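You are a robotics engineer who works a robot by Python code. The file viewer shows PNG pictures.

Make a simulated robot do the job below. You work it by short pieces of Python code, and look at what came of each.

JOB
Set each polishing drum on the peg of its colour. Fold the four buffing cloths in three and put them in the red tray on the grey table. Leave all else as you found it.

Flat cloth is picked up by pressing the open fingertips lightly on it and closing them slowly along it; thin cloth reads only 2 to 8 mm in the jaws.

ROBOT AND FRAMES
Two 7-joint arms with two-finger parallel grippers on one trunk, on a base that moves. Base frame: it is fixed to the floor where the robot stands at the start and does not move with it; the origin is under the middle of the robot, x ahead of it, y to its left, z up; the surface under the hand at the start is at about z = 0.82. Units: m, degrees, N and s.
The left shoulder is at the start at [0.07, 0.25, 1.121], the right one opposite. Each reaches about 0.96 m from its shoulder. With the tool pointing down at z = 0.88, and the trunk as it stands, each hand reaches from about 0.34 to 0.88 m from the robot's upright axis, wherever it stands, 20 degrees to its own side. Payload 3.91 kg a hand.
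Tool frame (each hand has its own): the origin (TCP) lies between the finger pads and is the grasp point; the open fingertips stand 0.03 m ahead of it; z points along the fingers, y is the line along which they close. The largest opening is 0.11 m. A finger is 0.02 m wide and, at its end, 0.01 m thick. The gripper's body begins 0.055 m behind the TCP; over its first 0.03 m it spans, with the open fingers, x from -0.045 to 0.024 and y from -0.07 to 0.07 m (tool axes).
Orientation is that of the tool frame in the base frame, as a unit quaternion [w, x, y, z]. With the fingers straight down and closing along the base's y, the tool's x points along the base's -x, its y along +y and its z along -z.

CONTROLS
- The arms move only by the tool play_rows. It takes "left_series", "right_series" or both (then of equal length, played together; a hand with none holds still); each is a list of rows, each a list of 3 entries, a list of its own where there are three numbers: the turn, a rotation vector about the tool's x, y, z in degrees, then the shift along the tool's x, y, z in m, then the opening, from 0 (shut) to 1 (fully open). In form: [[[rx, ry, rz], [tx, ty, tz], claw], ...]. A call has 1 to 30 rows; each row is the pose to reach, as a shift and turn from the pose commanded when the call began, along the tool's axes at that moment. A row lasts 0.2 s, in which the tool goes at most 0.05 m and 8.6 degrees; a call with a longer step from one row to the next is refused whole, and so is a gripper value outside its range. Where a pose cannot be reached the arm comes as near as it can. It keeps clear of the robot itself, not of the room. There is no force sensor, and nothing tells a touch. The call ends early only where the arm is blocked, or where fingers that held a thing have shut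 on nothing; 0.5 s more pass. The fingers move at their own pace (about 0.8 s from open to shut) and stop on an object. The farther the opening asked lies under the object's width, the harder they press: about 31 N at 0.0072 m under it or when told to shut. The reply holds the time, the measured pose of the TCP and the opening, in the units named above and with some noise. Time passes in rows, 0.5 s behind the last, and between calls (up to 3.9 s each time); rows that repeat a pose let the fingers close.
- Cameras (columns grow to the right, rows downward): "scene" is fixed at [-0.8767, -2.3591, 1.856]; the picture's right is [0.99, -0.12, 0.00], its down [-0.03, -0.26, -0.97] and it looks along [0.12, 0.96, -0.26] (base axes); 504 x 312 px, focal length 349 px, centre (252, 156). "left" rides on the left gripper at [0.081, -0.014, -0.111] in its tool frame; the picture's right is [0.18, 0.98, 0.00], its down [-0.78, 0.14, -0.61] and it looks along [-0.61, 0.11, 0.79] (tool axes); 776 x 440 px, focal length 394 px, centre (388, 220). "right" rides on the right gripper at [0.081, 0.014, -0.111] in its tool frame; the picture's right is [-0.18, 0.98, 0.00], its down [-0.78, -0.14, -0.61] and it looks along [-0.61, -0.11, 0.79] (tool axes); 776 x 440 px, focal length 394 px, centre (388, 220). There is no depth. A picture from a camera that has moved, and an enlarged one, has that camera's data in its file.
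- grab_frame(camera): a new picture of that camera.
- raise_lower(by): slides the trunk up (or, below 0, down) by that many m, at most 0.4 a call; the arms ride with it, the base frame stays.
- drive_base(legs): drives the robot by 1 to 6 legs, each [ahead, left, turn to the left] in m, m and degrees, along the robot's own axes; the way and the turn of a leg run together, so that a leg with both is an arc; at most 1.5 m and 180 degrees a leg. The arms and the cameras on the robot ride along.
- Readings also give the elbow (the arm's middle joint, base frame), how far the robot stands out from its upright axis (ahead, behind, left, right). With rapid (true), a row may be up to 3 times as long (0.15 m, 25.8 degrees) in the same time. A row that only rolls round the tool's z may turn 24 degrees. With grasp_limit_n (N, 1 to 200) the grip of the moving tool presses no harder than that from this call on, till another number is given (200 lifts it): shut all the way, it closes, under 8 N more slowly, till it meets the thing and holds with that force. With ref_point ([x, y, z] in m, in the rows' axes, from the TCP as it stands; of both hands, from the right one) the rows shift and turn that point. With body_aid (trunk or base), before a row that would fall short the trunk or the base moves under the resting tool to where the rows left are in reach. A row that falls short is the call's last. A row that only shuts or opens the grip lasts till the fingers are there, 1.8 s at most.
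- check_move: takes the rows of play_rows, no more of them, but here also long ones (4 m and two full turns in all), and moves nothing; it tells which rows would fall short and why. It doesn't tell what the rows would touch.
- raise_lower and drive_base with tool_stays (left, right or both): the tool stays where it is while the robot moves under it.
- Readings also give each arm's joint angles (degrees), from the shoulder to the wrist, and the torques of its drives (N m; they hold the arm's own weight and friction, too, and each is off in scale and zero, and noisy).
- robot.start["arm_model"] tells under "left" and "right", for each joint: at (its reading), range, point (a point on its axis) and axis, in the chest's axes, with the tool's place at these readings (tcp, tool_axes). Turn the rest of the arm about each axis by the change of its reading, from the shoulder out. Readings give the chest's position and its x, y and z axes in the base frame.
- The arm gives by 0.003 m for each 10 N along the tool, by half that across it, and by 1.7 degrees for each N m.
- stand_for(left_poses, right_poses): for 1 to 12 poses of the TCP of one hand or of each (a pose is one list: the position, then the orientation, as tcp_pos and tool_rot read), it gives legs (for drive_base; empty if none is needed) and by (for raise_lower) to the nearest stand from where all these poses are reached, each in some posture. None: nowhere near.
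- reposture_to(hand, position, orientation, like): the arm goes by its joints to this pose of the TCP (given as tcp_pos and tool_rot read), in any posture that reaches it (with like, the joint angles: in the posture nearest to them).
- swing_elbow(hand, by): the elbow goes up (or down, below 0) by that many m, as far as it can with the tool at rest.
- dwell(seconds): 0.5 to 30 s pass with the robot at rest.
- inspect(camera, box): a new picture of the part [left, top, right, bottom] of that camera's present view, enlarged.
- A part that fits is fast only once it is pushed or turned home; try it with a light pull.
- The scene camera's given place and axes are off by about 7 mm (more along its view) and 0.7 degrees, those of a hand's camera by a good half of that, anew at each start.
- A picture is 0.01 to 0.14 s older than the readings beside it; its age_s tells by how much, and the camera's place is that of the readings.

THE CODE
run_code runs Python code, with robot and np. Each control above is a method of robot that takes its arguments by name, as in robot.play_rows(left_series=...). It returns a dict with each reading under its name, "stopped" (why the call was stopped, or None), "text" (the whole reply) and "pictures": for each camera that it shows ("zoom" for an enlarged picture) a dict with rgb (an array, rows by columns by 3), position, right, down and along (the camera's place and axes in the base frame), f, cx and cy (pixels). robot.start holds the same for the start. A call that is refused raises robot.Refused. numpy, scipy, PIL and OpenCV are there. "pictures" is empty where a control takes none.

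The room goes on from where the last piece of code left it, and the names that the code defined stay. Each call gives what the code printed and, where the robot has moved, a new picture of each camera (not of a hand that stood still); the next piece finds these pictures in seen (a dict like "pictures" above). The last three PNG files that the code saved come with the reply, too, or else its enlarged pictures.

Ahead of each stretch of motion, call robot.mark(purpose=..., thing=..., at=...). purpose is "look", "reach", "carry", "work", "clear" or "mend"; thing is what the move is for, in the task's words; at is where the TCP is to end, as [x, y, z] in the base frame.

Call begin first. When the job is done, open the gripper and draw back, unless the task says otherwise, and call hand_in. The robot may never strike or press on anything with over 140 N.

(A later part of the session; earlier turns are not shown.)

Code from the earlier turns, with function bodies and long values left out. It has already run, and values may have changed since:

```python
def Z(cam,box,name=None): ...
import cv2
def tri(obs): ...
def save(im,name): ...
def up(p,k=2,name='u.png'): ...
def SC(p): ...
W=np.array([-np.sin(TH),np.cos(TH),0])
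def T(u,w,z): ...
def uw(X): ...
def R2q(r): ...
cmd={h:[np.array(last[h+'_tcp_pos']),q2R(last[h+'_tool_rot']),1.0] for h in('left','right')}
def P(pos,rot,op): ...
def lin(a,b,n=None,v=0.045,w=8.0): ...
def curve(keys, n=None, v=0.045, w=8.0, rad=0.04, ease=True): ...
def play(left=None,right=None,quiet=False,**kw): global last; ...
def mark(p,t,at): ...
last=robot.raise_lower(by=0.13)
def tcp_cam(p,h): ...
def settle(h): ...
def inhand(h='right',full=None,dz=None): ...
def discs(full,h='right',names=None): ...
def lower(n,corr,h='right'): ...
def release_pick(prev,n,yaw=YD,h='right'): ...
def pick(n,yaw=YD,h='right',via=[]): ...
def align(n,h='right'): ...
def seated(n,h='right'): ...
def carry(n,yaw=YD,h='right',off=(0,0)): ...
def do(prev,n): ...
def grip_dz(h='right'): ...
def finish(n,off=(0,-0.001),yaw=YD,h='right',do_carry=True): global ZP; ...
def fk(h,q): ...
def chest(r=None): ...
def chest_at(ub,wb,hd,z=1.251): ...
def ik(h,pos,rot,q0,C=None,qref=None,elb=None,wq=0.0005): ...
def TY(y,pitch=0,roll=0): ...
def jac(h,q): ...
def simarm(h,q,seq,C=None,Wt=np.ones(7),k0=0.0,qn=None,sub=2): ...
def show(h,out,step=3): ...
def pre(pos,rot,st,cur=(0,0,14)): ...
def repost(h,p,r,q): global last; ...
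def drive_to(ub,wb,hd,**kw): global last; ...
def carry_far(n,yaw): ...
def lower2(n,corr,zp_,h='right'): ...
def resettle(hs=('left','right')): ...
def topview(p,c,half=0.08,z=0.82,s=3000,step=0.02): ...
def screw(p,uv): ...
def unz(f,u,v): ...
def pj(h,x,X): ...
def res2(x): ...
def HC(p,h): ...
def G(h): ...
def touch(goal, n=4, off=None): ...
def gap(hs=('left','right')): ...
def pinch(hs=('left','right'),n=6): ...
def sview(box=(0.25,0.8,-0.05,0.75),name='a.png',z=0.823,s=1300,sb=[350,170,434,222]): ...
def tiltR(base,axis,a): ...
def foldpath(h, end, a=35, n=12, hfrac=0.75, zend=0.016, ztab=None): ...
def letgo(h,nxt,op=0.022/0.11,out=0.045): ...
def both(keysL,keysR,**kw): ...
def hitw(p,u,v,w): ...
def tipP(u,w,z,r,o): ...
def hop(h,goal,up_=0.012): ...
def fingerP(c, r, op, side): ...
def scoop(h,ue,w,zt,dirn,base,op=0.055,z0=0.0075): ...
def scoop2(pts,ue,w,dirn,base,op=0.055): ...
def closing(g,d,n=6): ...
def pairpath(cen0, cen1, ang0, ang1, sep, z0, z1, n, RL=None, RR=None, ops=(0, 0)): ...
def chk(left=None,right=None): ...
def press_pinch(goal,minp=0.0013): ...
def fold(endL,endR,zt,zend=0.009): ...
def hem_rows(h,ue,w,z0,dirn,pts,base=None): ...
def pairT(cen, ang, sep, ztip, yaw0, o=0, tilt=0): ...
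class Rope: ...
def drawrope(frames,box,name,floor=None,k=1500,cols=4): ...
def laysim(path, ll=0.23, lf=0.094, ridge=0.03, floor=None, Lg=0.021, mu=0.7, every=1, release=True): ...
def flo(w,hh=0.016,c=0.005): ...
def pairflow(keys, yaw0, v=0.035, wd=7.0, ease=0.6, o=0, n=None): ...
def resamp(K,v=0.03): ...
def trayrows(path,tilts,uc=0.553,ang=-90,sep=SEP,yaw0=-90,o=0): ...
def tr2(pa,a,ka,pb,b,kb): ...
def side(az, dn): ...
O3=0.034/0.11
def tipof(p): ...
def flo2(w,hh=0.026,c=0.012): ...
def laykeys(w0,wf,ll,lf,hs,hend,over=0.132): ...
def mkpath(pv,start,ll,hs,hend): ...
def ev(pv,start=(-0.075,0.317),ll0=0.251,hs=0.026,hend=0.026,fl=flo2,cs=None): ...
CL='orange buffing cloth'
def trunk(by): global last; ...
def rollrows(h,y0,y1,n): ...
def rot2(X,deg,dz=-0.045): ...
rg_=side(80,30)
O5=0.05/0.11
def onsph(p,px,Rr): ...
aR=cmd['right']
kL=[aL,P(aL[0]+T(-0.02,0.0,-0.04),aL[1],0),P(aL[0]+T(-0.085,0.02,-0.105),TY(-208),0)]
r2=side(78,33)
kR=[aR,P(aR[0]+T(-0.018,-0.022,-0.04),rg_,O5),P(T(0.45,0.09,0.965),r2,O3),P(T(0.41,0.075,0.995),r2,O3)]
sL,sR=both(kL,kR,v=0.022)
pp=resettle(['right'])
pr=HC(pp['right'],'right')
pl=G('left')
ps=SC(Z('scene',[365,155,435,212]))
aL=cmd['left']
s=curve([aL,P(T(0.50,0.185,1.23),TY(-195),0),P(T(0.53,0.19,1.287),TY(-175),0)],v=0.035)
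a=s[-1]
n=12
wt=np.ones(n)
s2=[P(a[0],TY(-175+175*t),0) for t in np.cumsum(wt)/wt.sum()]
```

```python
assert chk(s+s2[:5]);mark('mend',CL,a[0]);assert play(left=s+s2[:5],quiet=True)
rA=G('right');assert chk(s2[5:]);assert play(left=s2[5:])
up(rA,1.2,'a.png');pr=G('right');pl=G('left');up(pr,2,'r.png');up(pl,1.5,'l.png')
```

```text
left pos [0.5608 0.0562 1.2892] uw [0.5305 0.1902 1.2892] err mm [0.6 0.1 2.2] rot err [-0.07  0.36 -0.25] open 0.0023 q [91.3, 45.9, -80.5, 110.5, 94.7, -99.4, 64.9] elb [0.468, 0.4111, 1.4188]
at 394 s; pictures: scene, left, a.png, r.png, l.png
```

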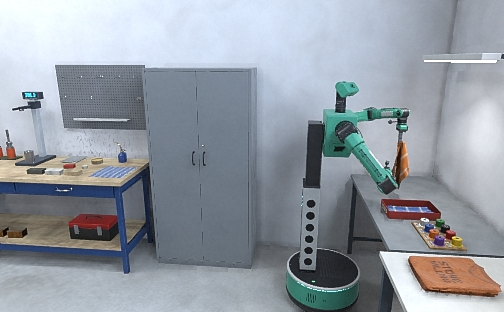

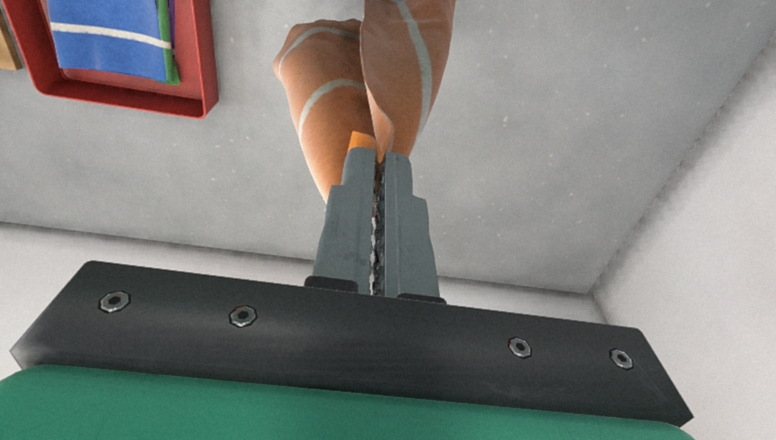

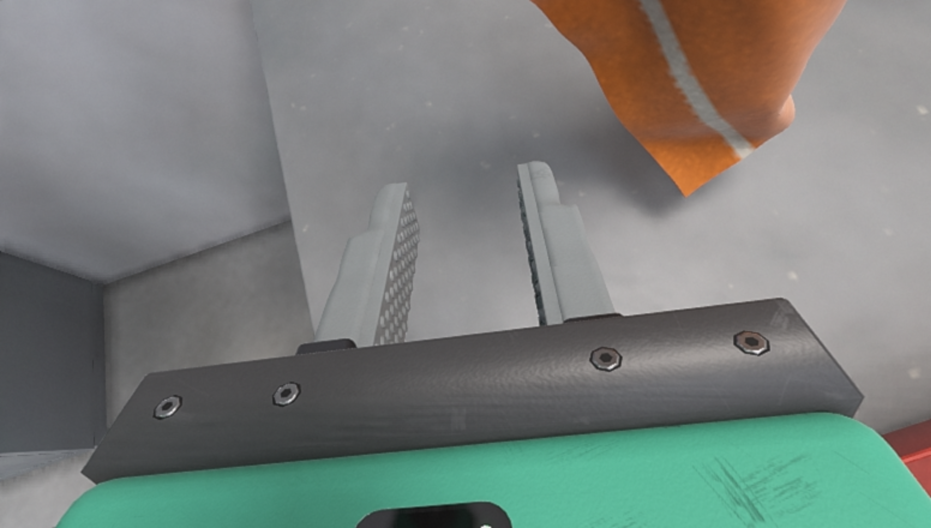

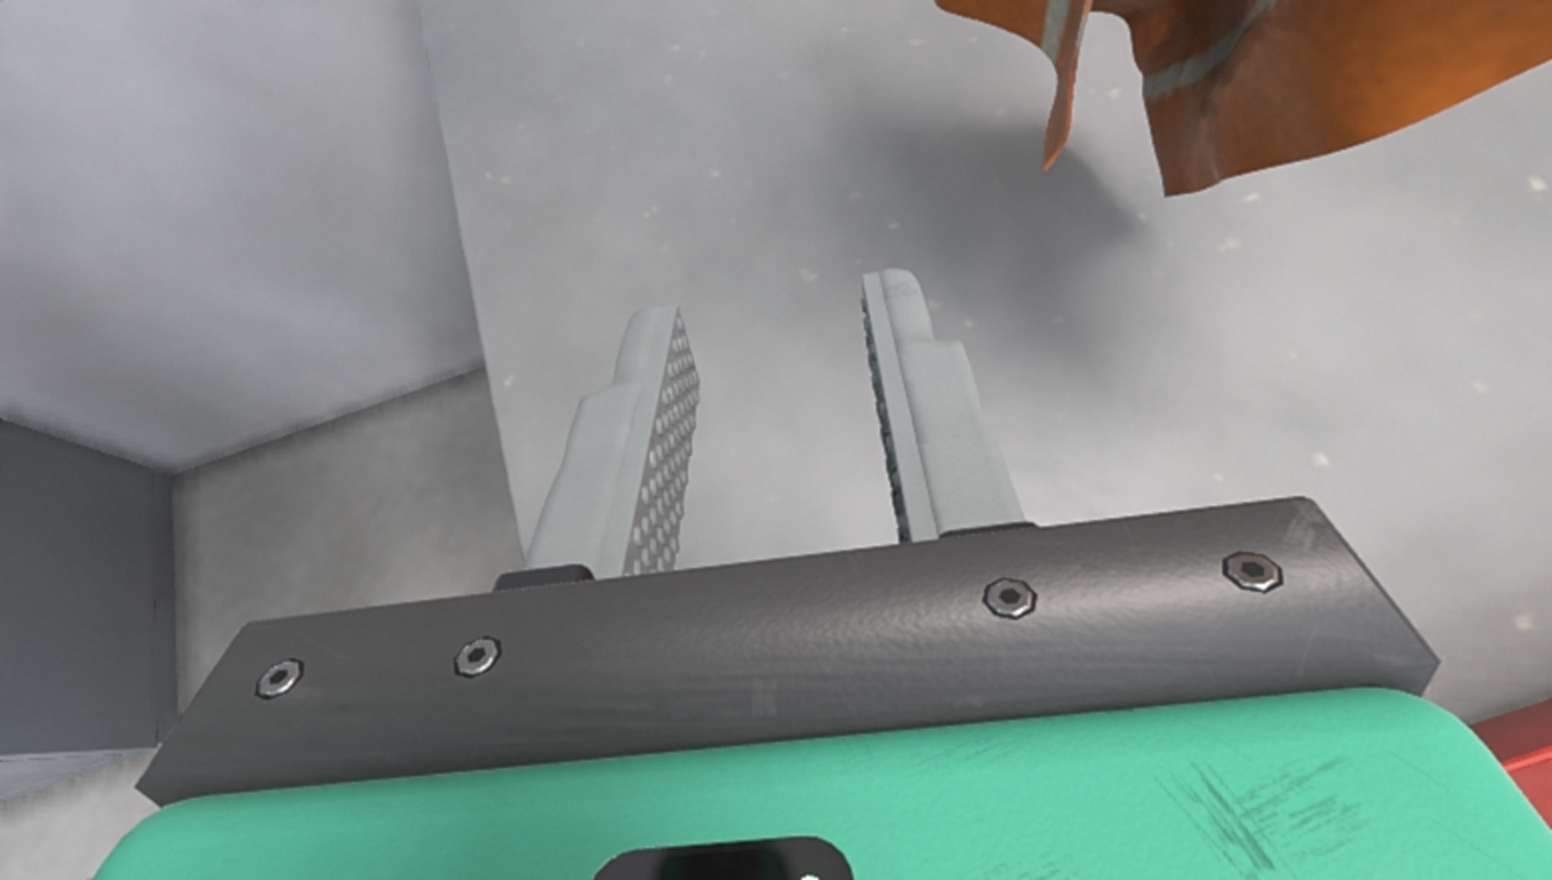

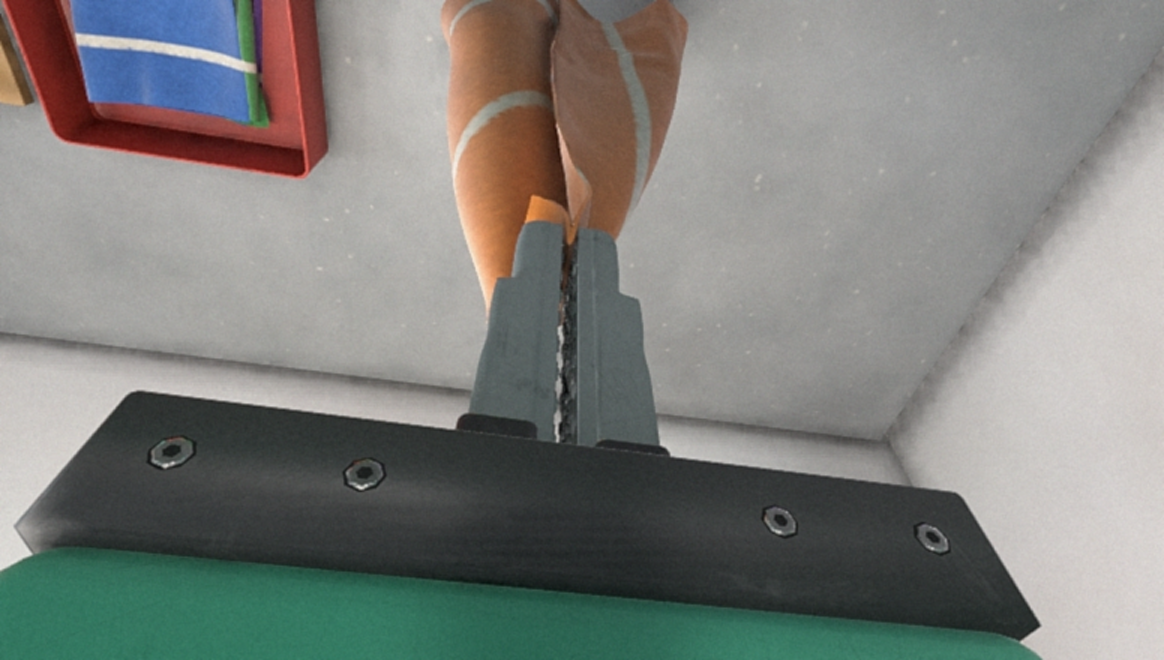

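```python
ims=[]
for i in range(4):
    pr=G('right');ims.append(pr['rgb'][:200,400:700])
save(cv2.resize(np.vstack([np.hstack(ims[:2]),np.hstack(ims[2:])]),None,fx=2,fy=2),'a.png');up(pr,2,'r.png')
ps=SC(Z('scene',[375,150,435,200]));up(ps,2.5,'s.png')
```

```text
at 399 s; pictures: a.png, r.png, s.png
```

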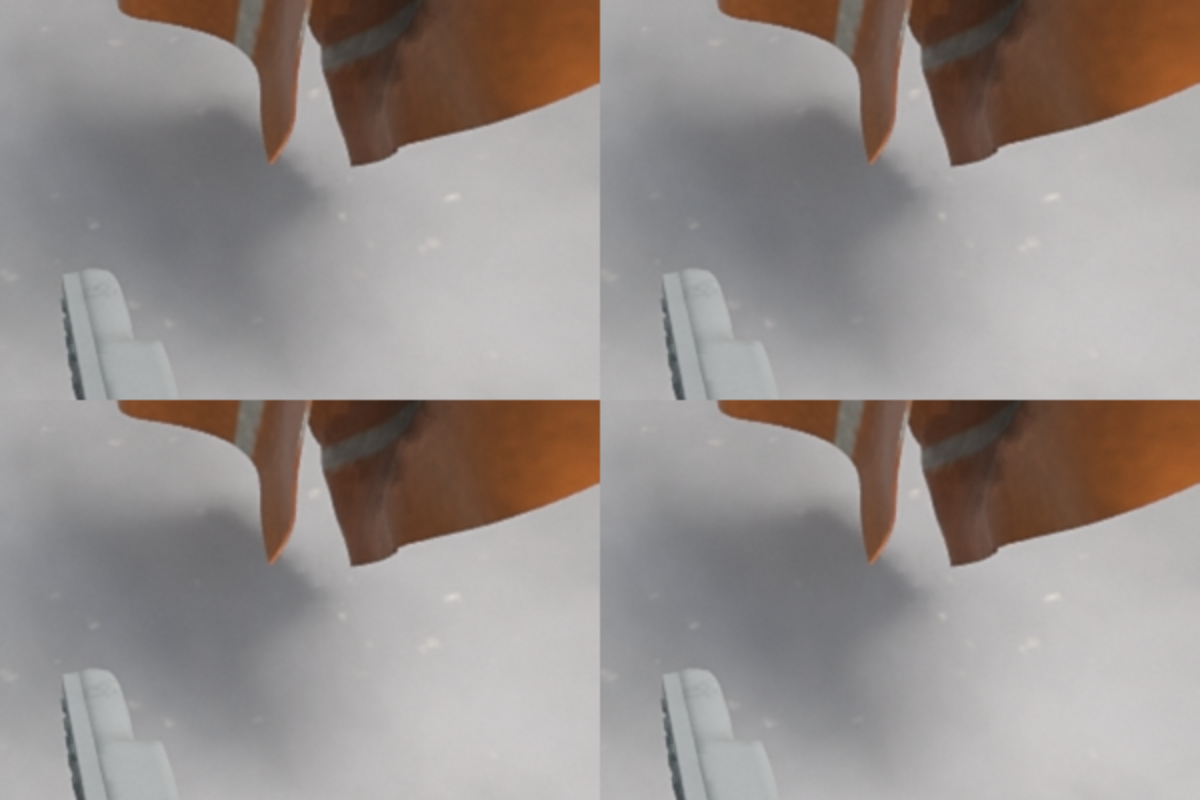

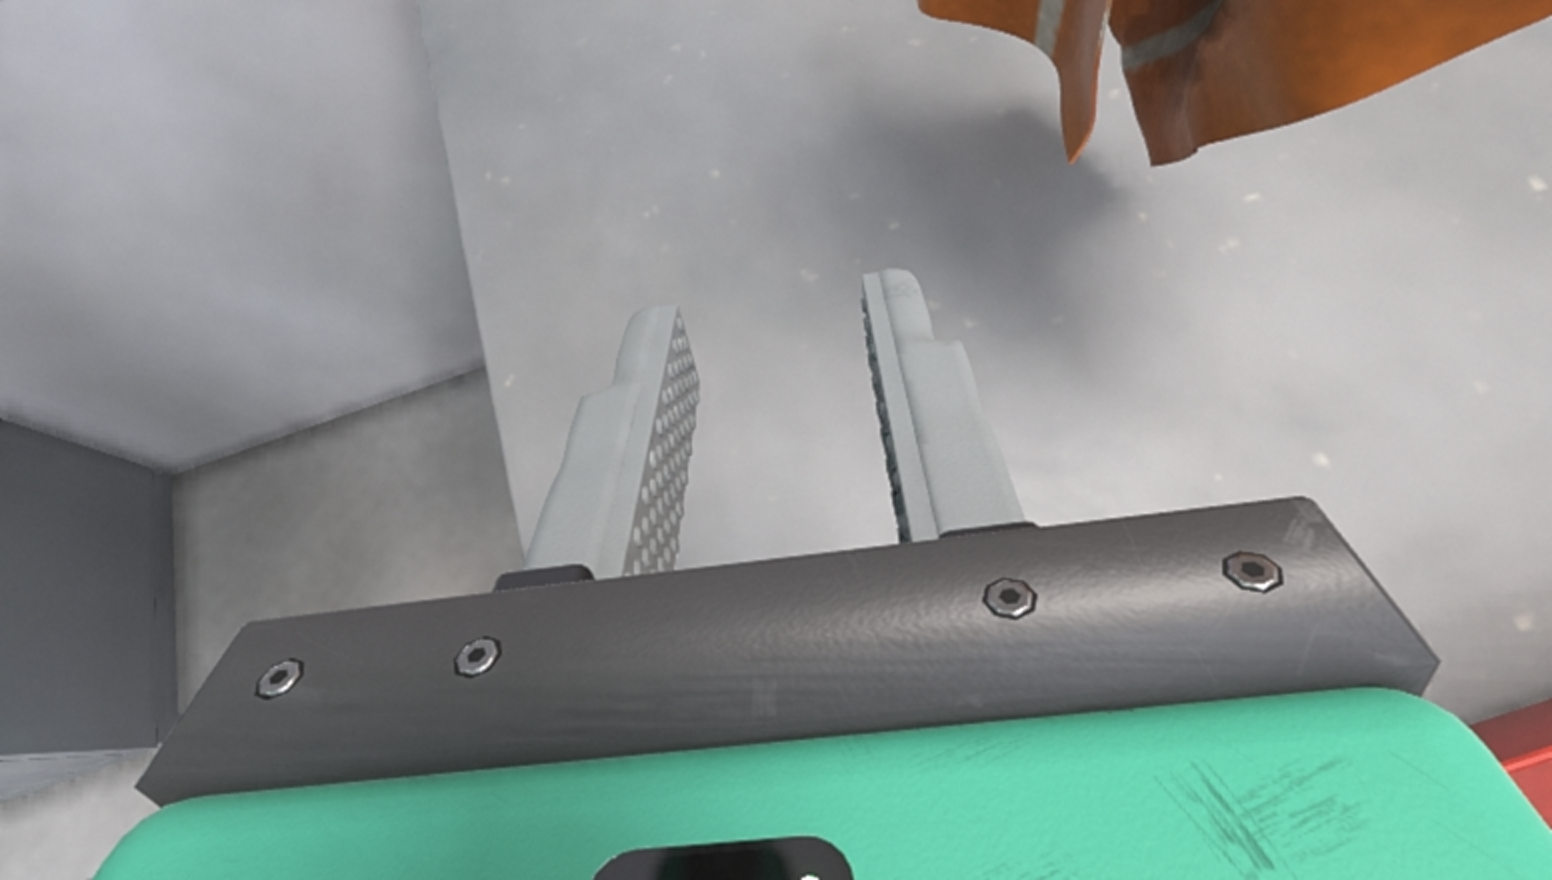

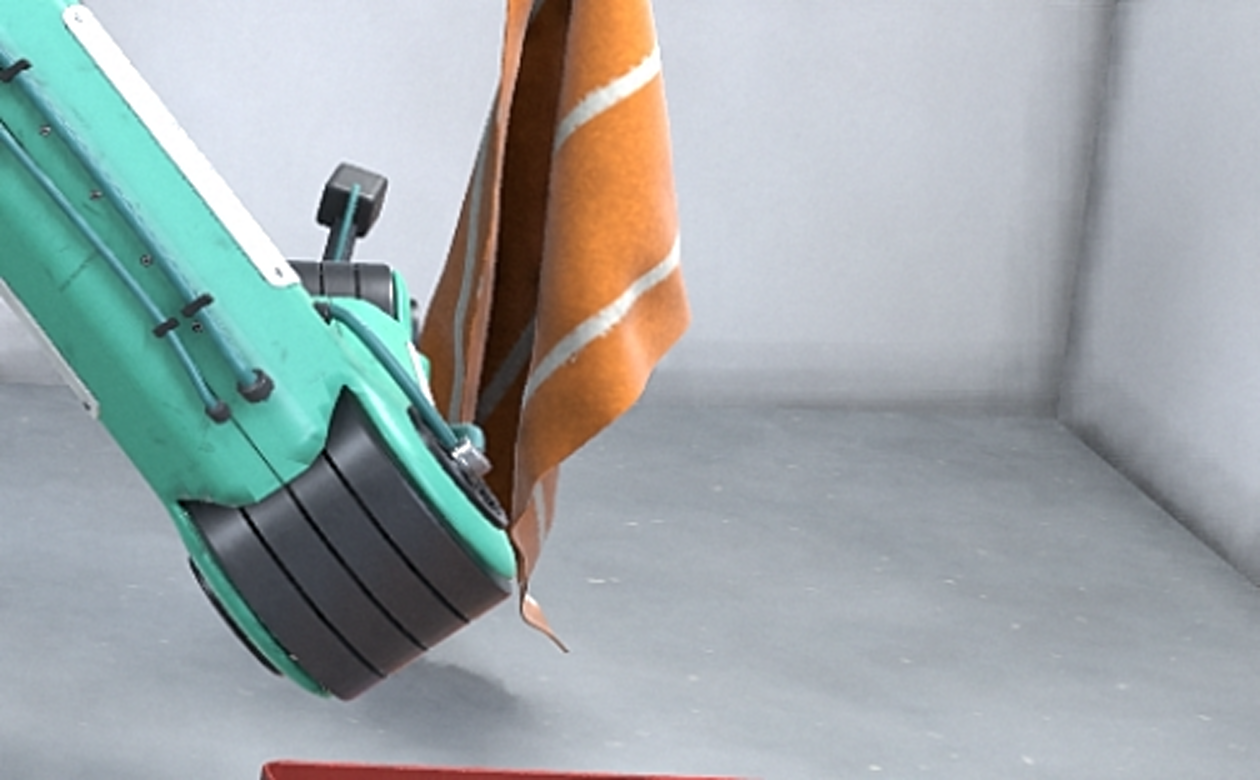

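```python
LT=T(*tipof(cmd['left']));rB=pr
for nm,px,Rr in(('C3',(536,81),0.35),('C3',(536,81),0.34),('s1',(522,25),0.353),('edge',(552,5),0.30)):
    print(nm,np.round(uw(onsph(pr,px,Rr)),3))
print(np.round(uw(hitw(ps,478/2.5,420/2.5,0.16)),3))
C3=onsph(pr,(536,81),0.347)
rg_=side(72,30);zt_=rg_.apply([0,0,1]);Gp=C3-rg_.apply([-0.024,0,0.012])
s=curve([cmd['right'],P(Gp-0.075*zt_,rg_,O3)],v=0.03);print(np.round(uw(s[-1][0]),3));show('right',simarm('right',last['right_joint angles'],s+lin(s[-1],P(Gp,rg_,O3))),3)
assert chk(None,s);mark('reach',CL,Gp);assert play(right=s)
pp=resettle(['right']);pr=HC(pp['right'],'right');up(pr,2,'r.png')
```

```text
C3 [0.52  0.16  0.908]
C3 [0.514 0.153 0.919]
s1 [0.532 0.207 0.904]
edge [0.521 0.168 0.958]
[0.525 0.16  0.99 ]
[0.498 0.098 0.976]
  r 0 [  40   29  -83  108 -138   28    2] elb [ 0.3  -0.43  1.14] err 0.0
  r 3 [  43   24  -83   97 -134   22    1] elb [ 0.32 -0.41  1.14] err 0.0
  r 6 [  44   13  -86   81 -131   17   -2] elb [ 0.34 -0.33  1.13] err 0.0
  r 6 [  44   13  -86   81 -131   17   -2] elb [ 0.34 -0.33  1.13] err 0.0
right pos [ 0.5066 -0.0259  0.9766] uw [0.4978 0.0974 0.9766] err mm [-0.6 -0.1  0.6] rot err [-0.05  0.27  0.22] open 0.0353 q [43.3, 23.5, -83.1, 95.4, -134.0, 21.9, 0.4] elb [0.2131, -0.4682, 1.14]
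right settled err mm [-0.1 -0.1  0.1] rot [0.01 0.21 0.27]
at 401 s; pictures: scene, right, r.png
```

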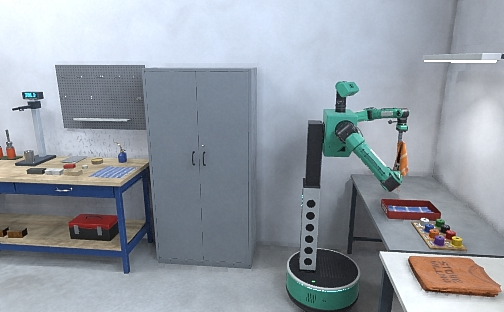

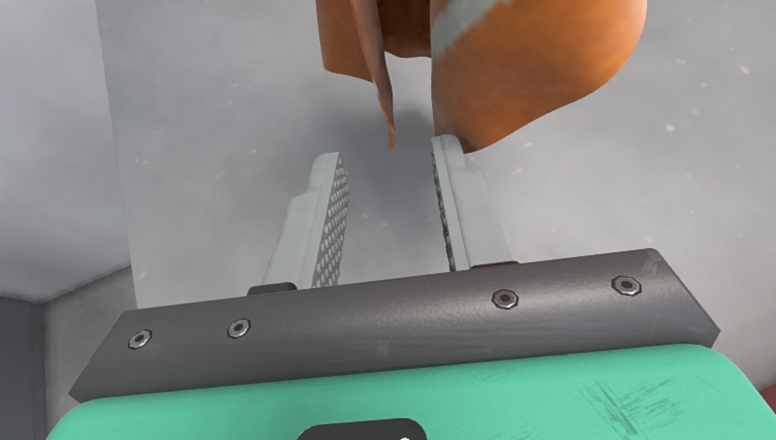

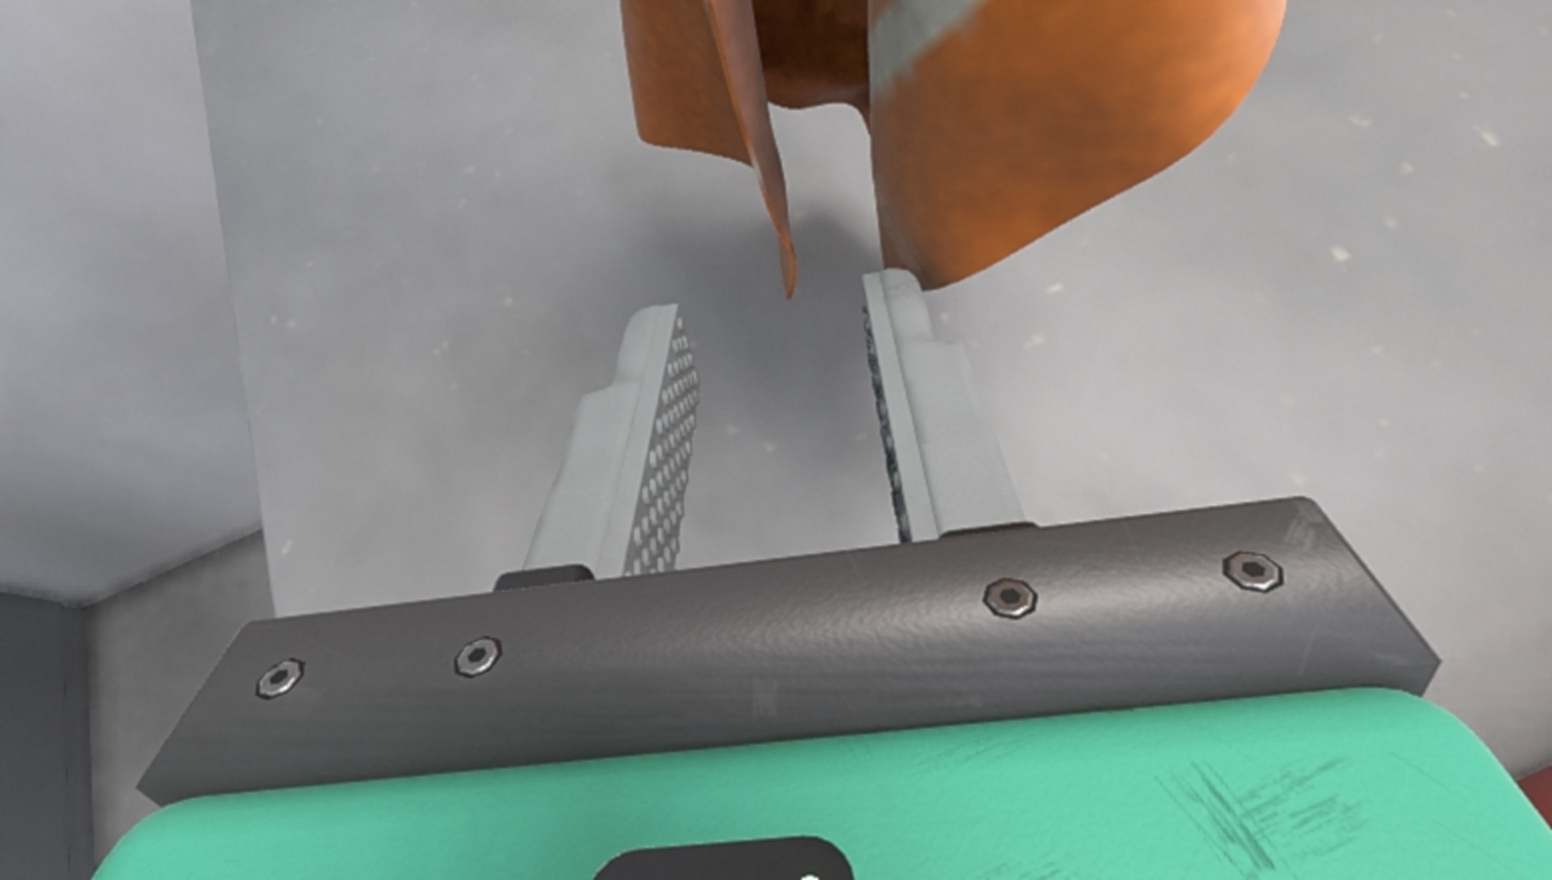

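```python
pr=G('right');X,e=tri([(rB,536,81),(pr,394,149)]);print(np.round(uw(X),3),e,np.linalg.norm(X-LT))
im=pr['rgb'];up(pr,2,'a.png')
assert np.linalg.norm(X-C3)<0.02
for nm,px in(('C3',(394,149)),):
    print(np.round(rg_.inv().apply(X-Gp),3))
Gp=X-rg_.apply([-0.024,0.003,0.011]);g=P(Gp,rg_,O3)
s=curve([cmd['right'],P(g[0]-0.045*zt_,rg_,O3),g],v=0.03)
assert chk(None,s);mark('reach',CL,g[0]);assert play(right=s);up(G('right'),1.5,'r.png')
```

```text
[0.517 0.158 0.914] [array([-0.4, -1.6]), array([0.7, 1.7])] 0.34452683611689333
[-0.022 -0.001  0.01 ]
right pos [0.5382 0.0316 0.9408] uw [0.5146 0.1609 0.9408] err mm [-0.3  0.1  0.3] rot err [-0.05  0.27  0.22] open 0.0353 q [43.6, 13.1, -85.2, 82.0, -132.8, 18.3, -1.8] elb [0.244, -0.4039, 1.1281]
at 404 s; pictures: scene, right, a.png, r.png
```

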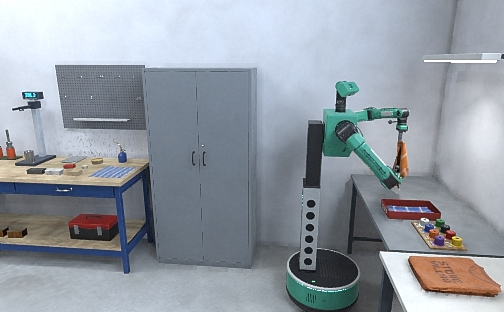

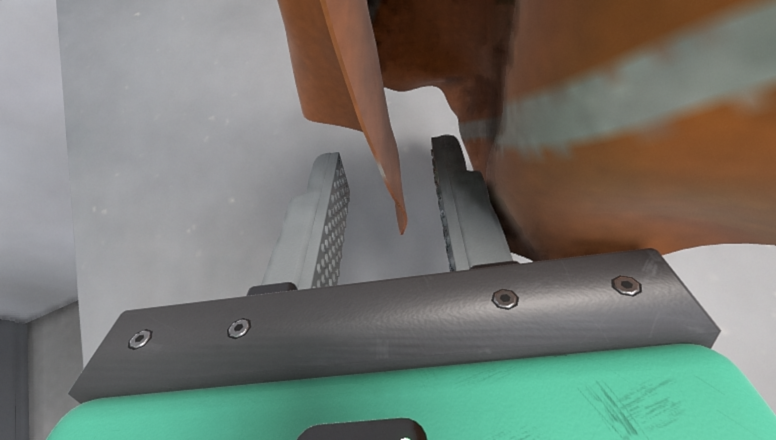

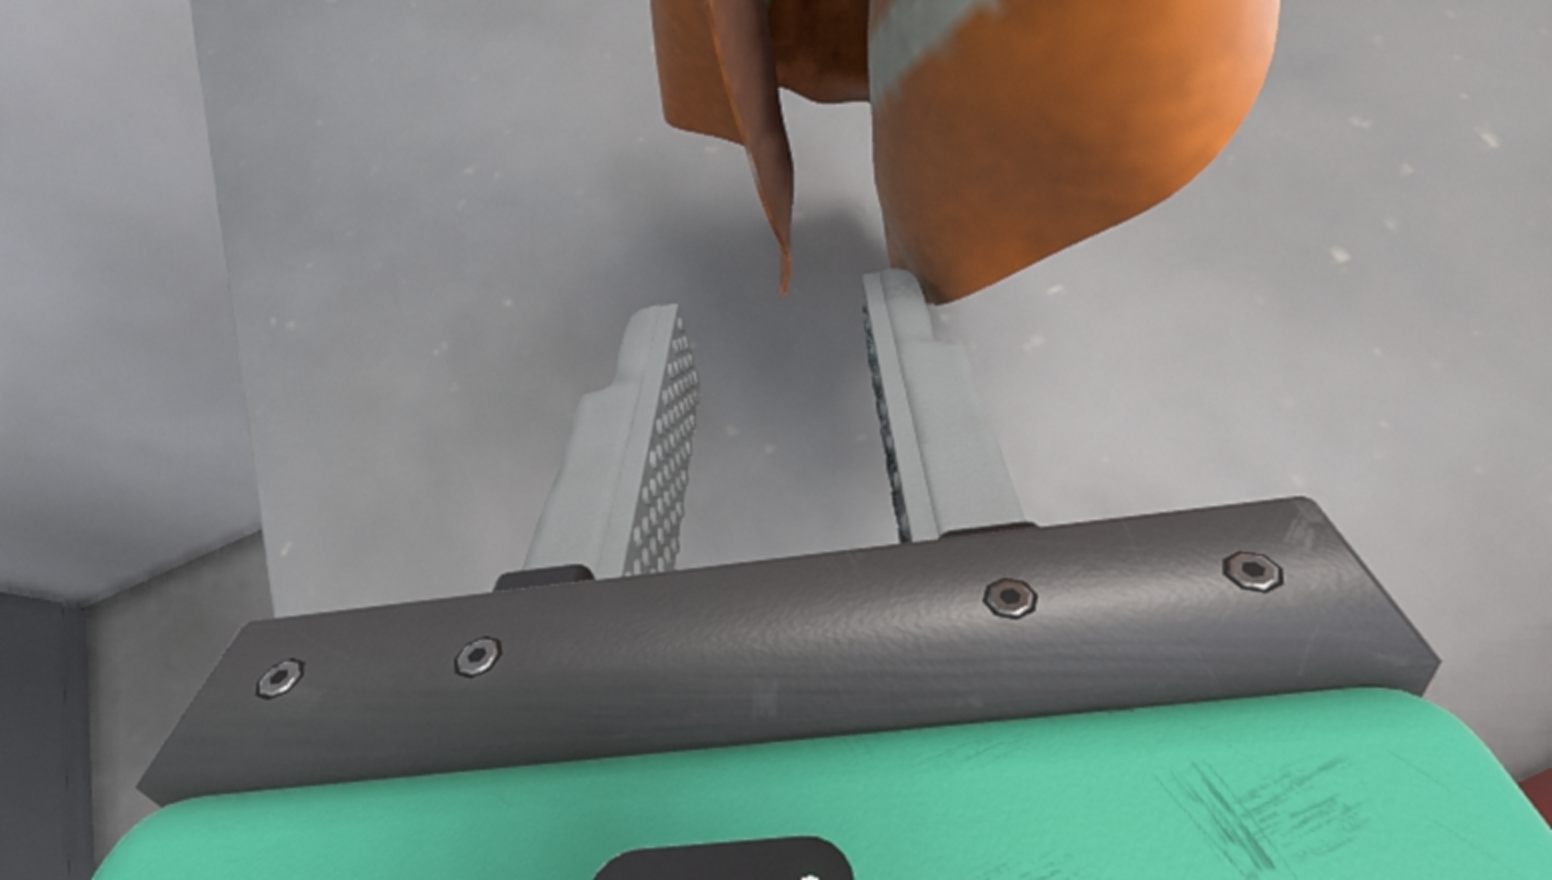

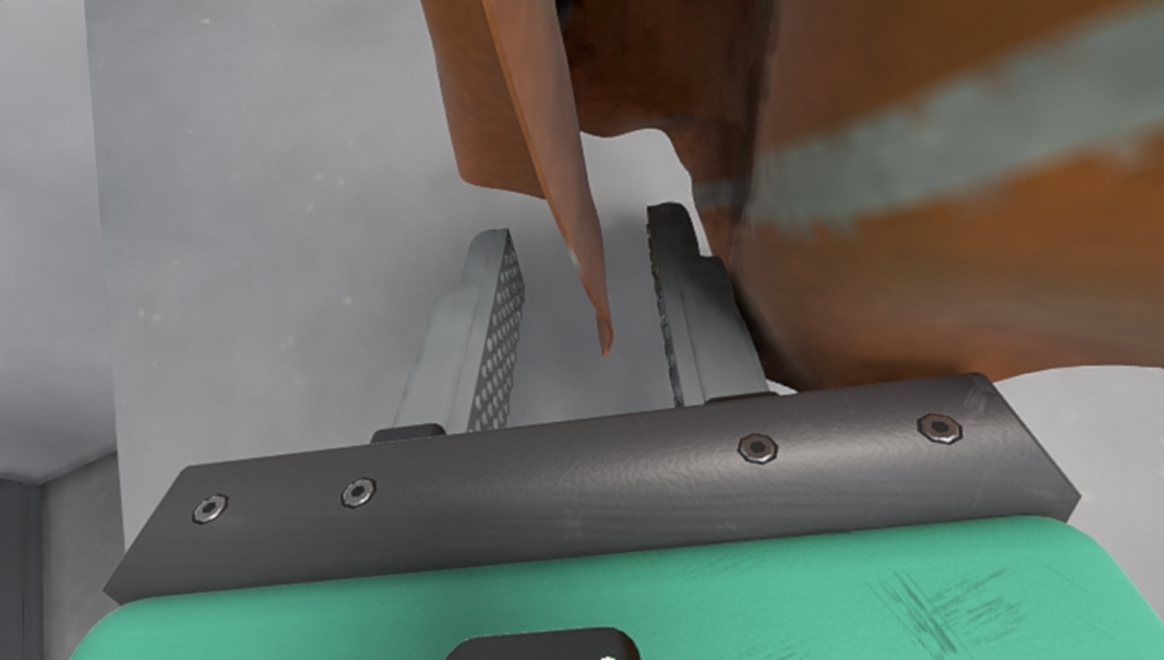

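```python
assert play(right=closing(cmd['right'],rg_.apply([0,0.003,0.002]),3));up(G('right'),1.5,'r.png')
print(tipof(cmd['left']),tipof(cmd['right']))
```

```text
right pos [0.542  0.0317 0.9392] uw [0.5182 0.1619 0.9392] err mm [ 0.   0.4 -0.3] rot err [-0.17 -0.15  0.33] open 0.002 q [43.9, 12.9, -85.5, 81.2, -132.4, 17.7, -2.3] elb [0.2459, -0.4029, 1.129]
[0.53  0.19  1.257] [0.52631136 0.18622457 0.92453972]
at 405 s; pictures: scene, right, r.png
```

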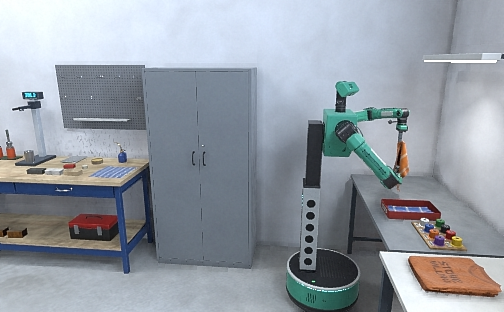

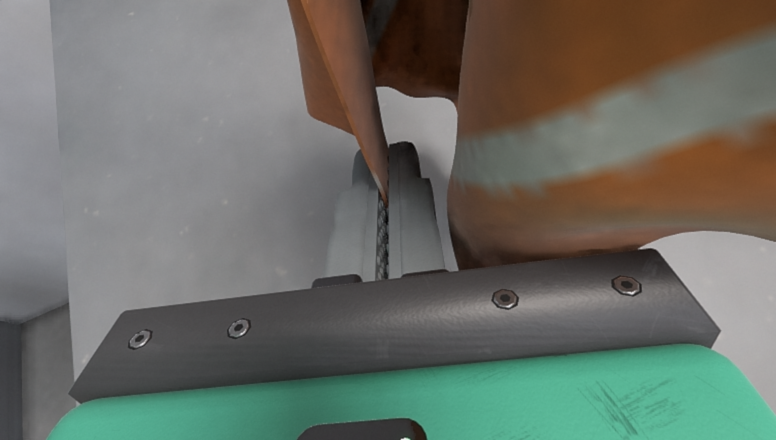

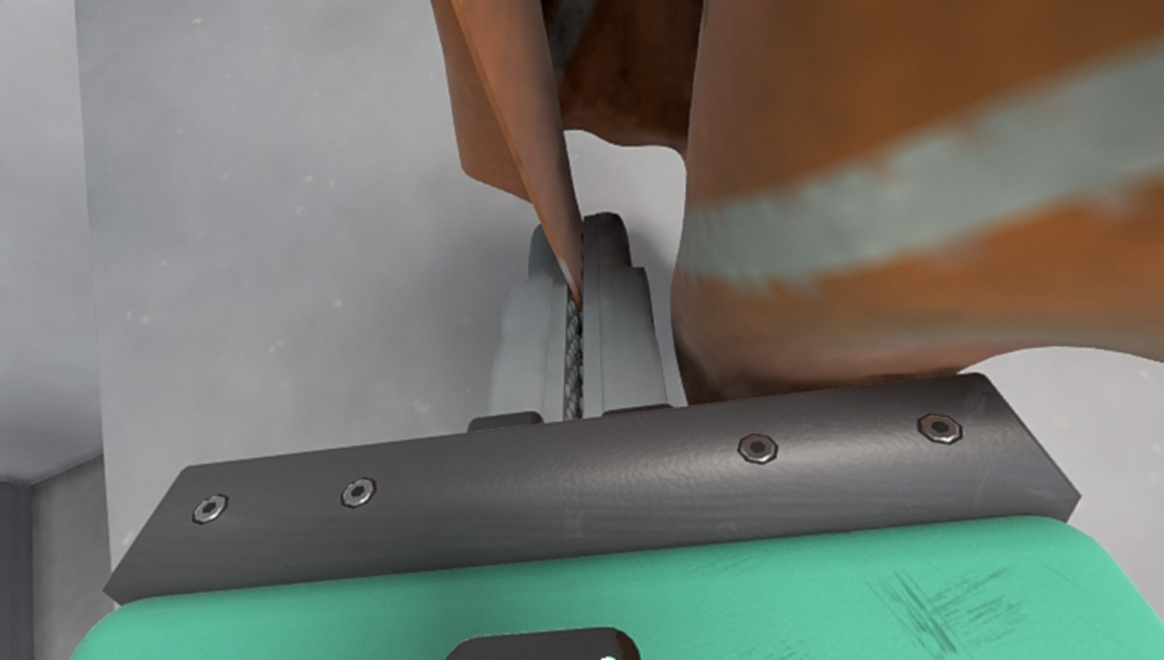

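```python
S3=0.328;wR=0.032;wL=wR+S3
def two(u,z,tilt,yl=115): return tipP(u,wL,z,tiltR(TY(yl),W,tilt),0),tipP(u,wR,z,tiltR(TY(-90),W,tilt),0)
eL,eR=two(0.745,1.262,-18)
kL=[cmd['left'],tipP(0.56,0.245,1.258,TY(35),0),tipP(0.64,0.33,1.26,tiltR(TY(85),W,-8),0),eL]
kR=[cmd['right'],tipP(0.51,0.10,0.985,side(74,42),0),tipP(0.58,0.045,1.16,tiltR(side(88,75),W,-8),0),eR]
sL,sR=both(kL,kR,v=0.036,w=7.5)
print(len(sL),np.round([np.linalg.norm(tipof(a)-tipof(b)) for a,b in zip(sL,sR)],3))
oL=simarm('left',last['left_joint angles'],sL);oR=simarm('right',last['right_joint angles'],sR);show('left',oL,5);show('right',oR,5);print(chk(sL,sR))
C_=chest();Cl=(C_[0]-[0,0,0.15],C_[1])
lay=[two(*k) for k in[(0.745,1.112,-18),(0.738,1.07,-17),(0.70,1.052,-14),(0.60,0.955,-7),(0.50,0.862,0),(0.465,0.832,0)]]
a,b=both([x[0] for x in lay],[x[1] for x in lay],v=0.03,rad=0.02)
show('left',simarm('left',oL[-1][0],a,Cl),4);show('right',simarm('right',oR[-1][0],b,Cl),4)
```

```text
17 [0.324 0.312 0.305 0.298 0.288 0.278 0.272 0.271 0.273 0.279 0.286 0.294
 0.301 0.308 0.315 0.324 0.328]
  l 0 [ 91  46 -81 110  94 -99  68] elb [0.36 0.52 1.42] err 0.0
  l 5 [ 91  51 -81 104  92 -98  94] elb [0.33 0.54 1.42] err 0.0
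  l 10 [ 91  53 -81  96  87 -94 119] elb [0.32 0.55 1.42] err 0.0
  l 15 [ 90  48 -80  79  80 -85 142] elb [0.35 0.53 1.41] err 0.0
  l 16 [ 90  47 -80  77  79 -84 144] elb [0.35 0.52 1.41] err 0.0
  r 0 [  45   15  -85   84 -132   21   -1] elb [ 0.34 -0.34  1.14] err 0.0
  r 5 [  63   24  -86  101 -119   50   -1] elb [ 0.4  -0.4   1.24] err 0.0
  r 10 [  84   17  -86   93 -102   76  -14] elb [ 0.45 -0.36  1.37] err 0.0
  r 15 [  94    6  -88   65 -102   84  -30] elb [ 0.46 -0.28  1.44] err 0.0
  r 16 [  95    4  -88   62 -102   84  -32] elb [ 0.46 -0.27  1.44] err 0.0
True
  l 0 [ 89  48 -81  78  78 -83 145] elb [0.35 0.52 1.26] err 0.0
  l 4 [ 82  55 -83  91  79 -81 151] elb [0.31 0.56 1.23] err 0.0
  l 8 [ 75  61 -86 101  77 -78 156] elb [0.27 0.58 1.21] err 0.0
  l 12 [ 68  66 -91 108  74 -73 160] elb [0.23 0.6  1.19] err 0.0
  l 14 [ 65  67 -93 111  70 -70 163] elb [0.22 0.6  1.19] err 0.0
  r 0 [  93    5  -89   63 -103   84  -32] elb [ 0.46 -0.27  1.29] err 0.0
  r 4 [  88    9  -91   77 -103   84  -22] elb [ 0.46 -0.3   1.25] err 0.0
  r 8 [  81   12  -94   88 -104   82  -13] elb [ 0.45 -0.32  1.2 ] err 0.0
  r 12 [  74   13  -98   95 -107   80   -5] elb [ 0.44 -0.33  1.15] err 0.0
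  r 14 [  71   13 -100   97 -110   78   -2] elb [ 0.44 -0.33  1.13] err 0.0
at 405 s; pictures: scene
```

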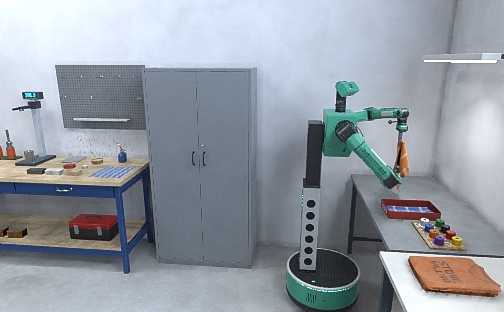

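```python
mark('work',CL,eL[0]);assert play(left=sL,right=sR,quiet=True);gap()
mark('work',CL,eL[0]-[0,0,0.15]);trunk(-0.15)
pl=G('left');pr=G('right');up(pl,1.5,'l.png');up(pr,1.5,'r.png');ps=SC(Z('scene',[375,150,465,214]));up(ps,2.5,'s.png');print(tipof(cmd['left']),tipof(cmd['right']),last['left_opening'],last['right_opening'])
```

```text
left at [0.7364 0.3601 1.2908] err mm [0.6 0.1 0.2] open 0.0023 tq [24.87, 3.6, 9.54, 0.3] elb [0.34 0.52 1.41]
right at [0.7367 0.0334 1.2912] err mm [1.  1.4 0.7] open 0.002 tq [42.48, 1.92, 6.9, -1.56] elb [ 0.46 -0.27  1.45]
None [-0.0051, -0.0086, 1.2611]
[0.74515564 0.35933936 1.1130589 ] [0.7454686  0.03264269 1.11377114] 0.0023 0.002
at 412 s; pictures: scene, right, left, l.png, r.png, s.png
```

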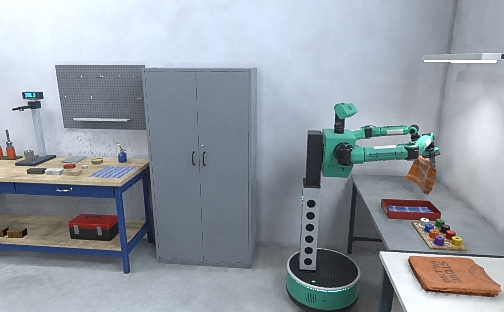

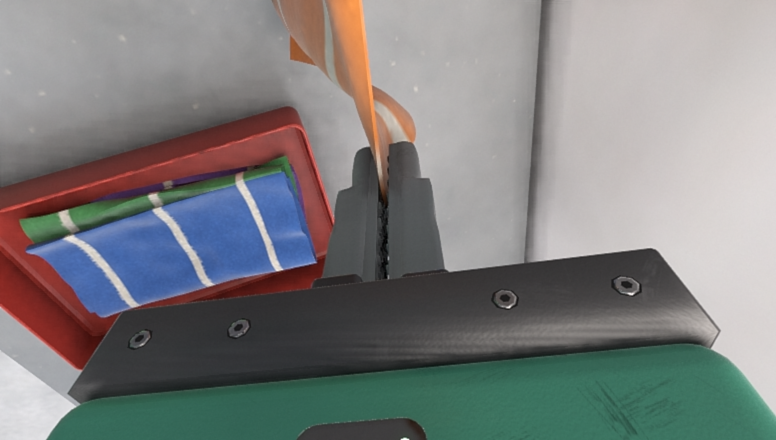

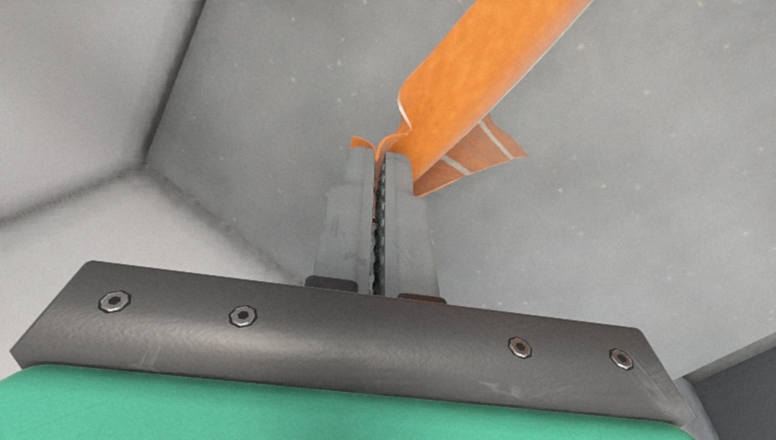

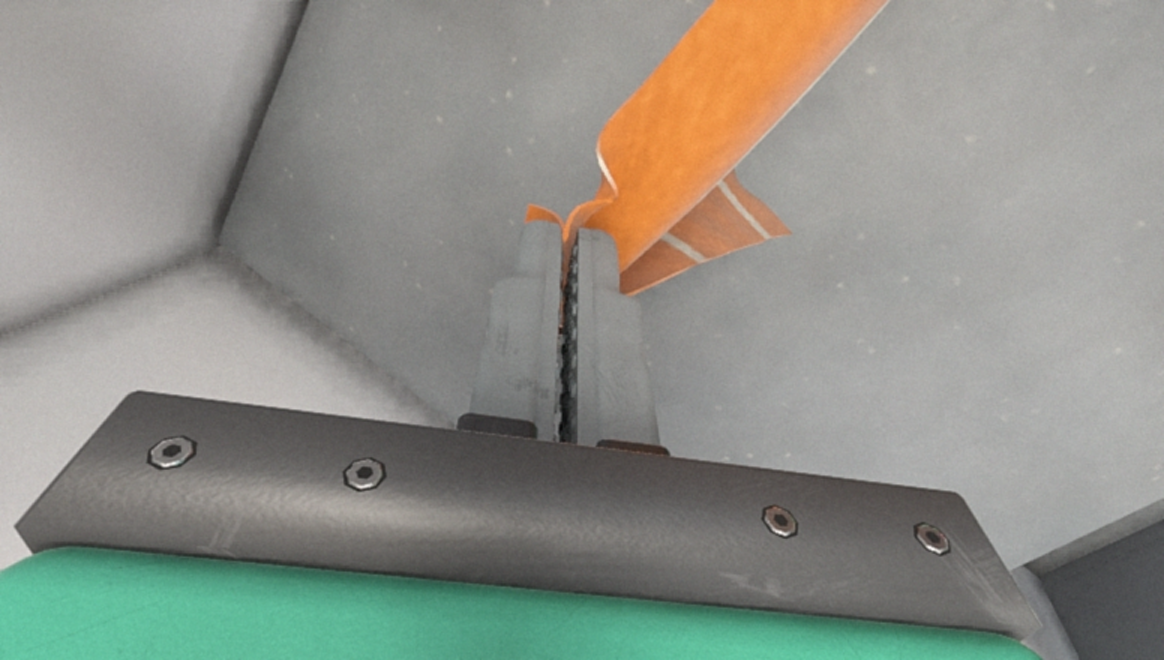

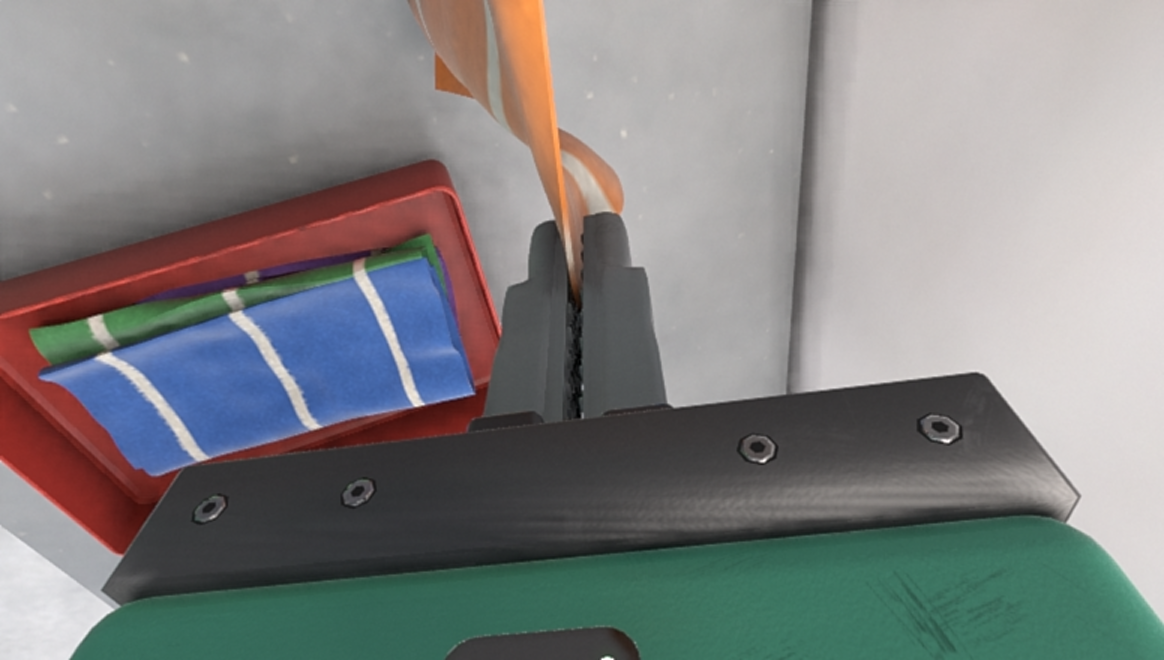

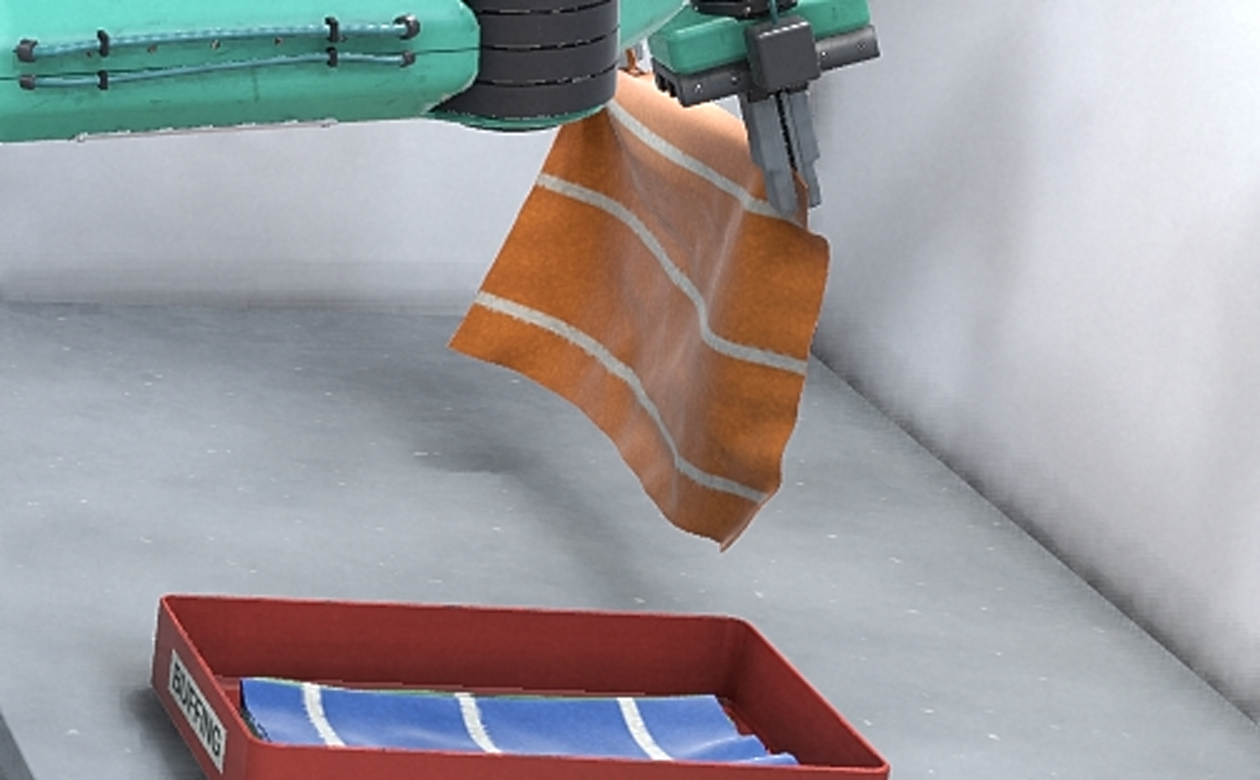

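```python
wL=0.355
e=tipP(0.745,wL,1.112,tiltR(TY(55),W,-18),0)
s=curve([cmd['left'],e],w=8.4);assert chk(s);mark('work',CL,e[0]);assert play(left=s)
pl=G('left');pr=G('right');up(pl,1.5,'l.png');up(pr,1.5,'r.png');ps=SC(Z('scene',[375,150,465,214]));up(ps,2.5,'s.png')
```

```text
left pos [0.7999 0.1675 1.1408] uw [0.7356 0.356  1.1408] err mm [0.1 1.  0.3] rot err [-0.35  0.22 -0.19] open 0.0023 q [91.3, 47.9, -81.9, 78.0, 80.2, -83.1, 84.9] elb [0.4609, 0.423, 1.2682]
at 415 s; pictures: scene, left, l.png, r.png, s.png
```

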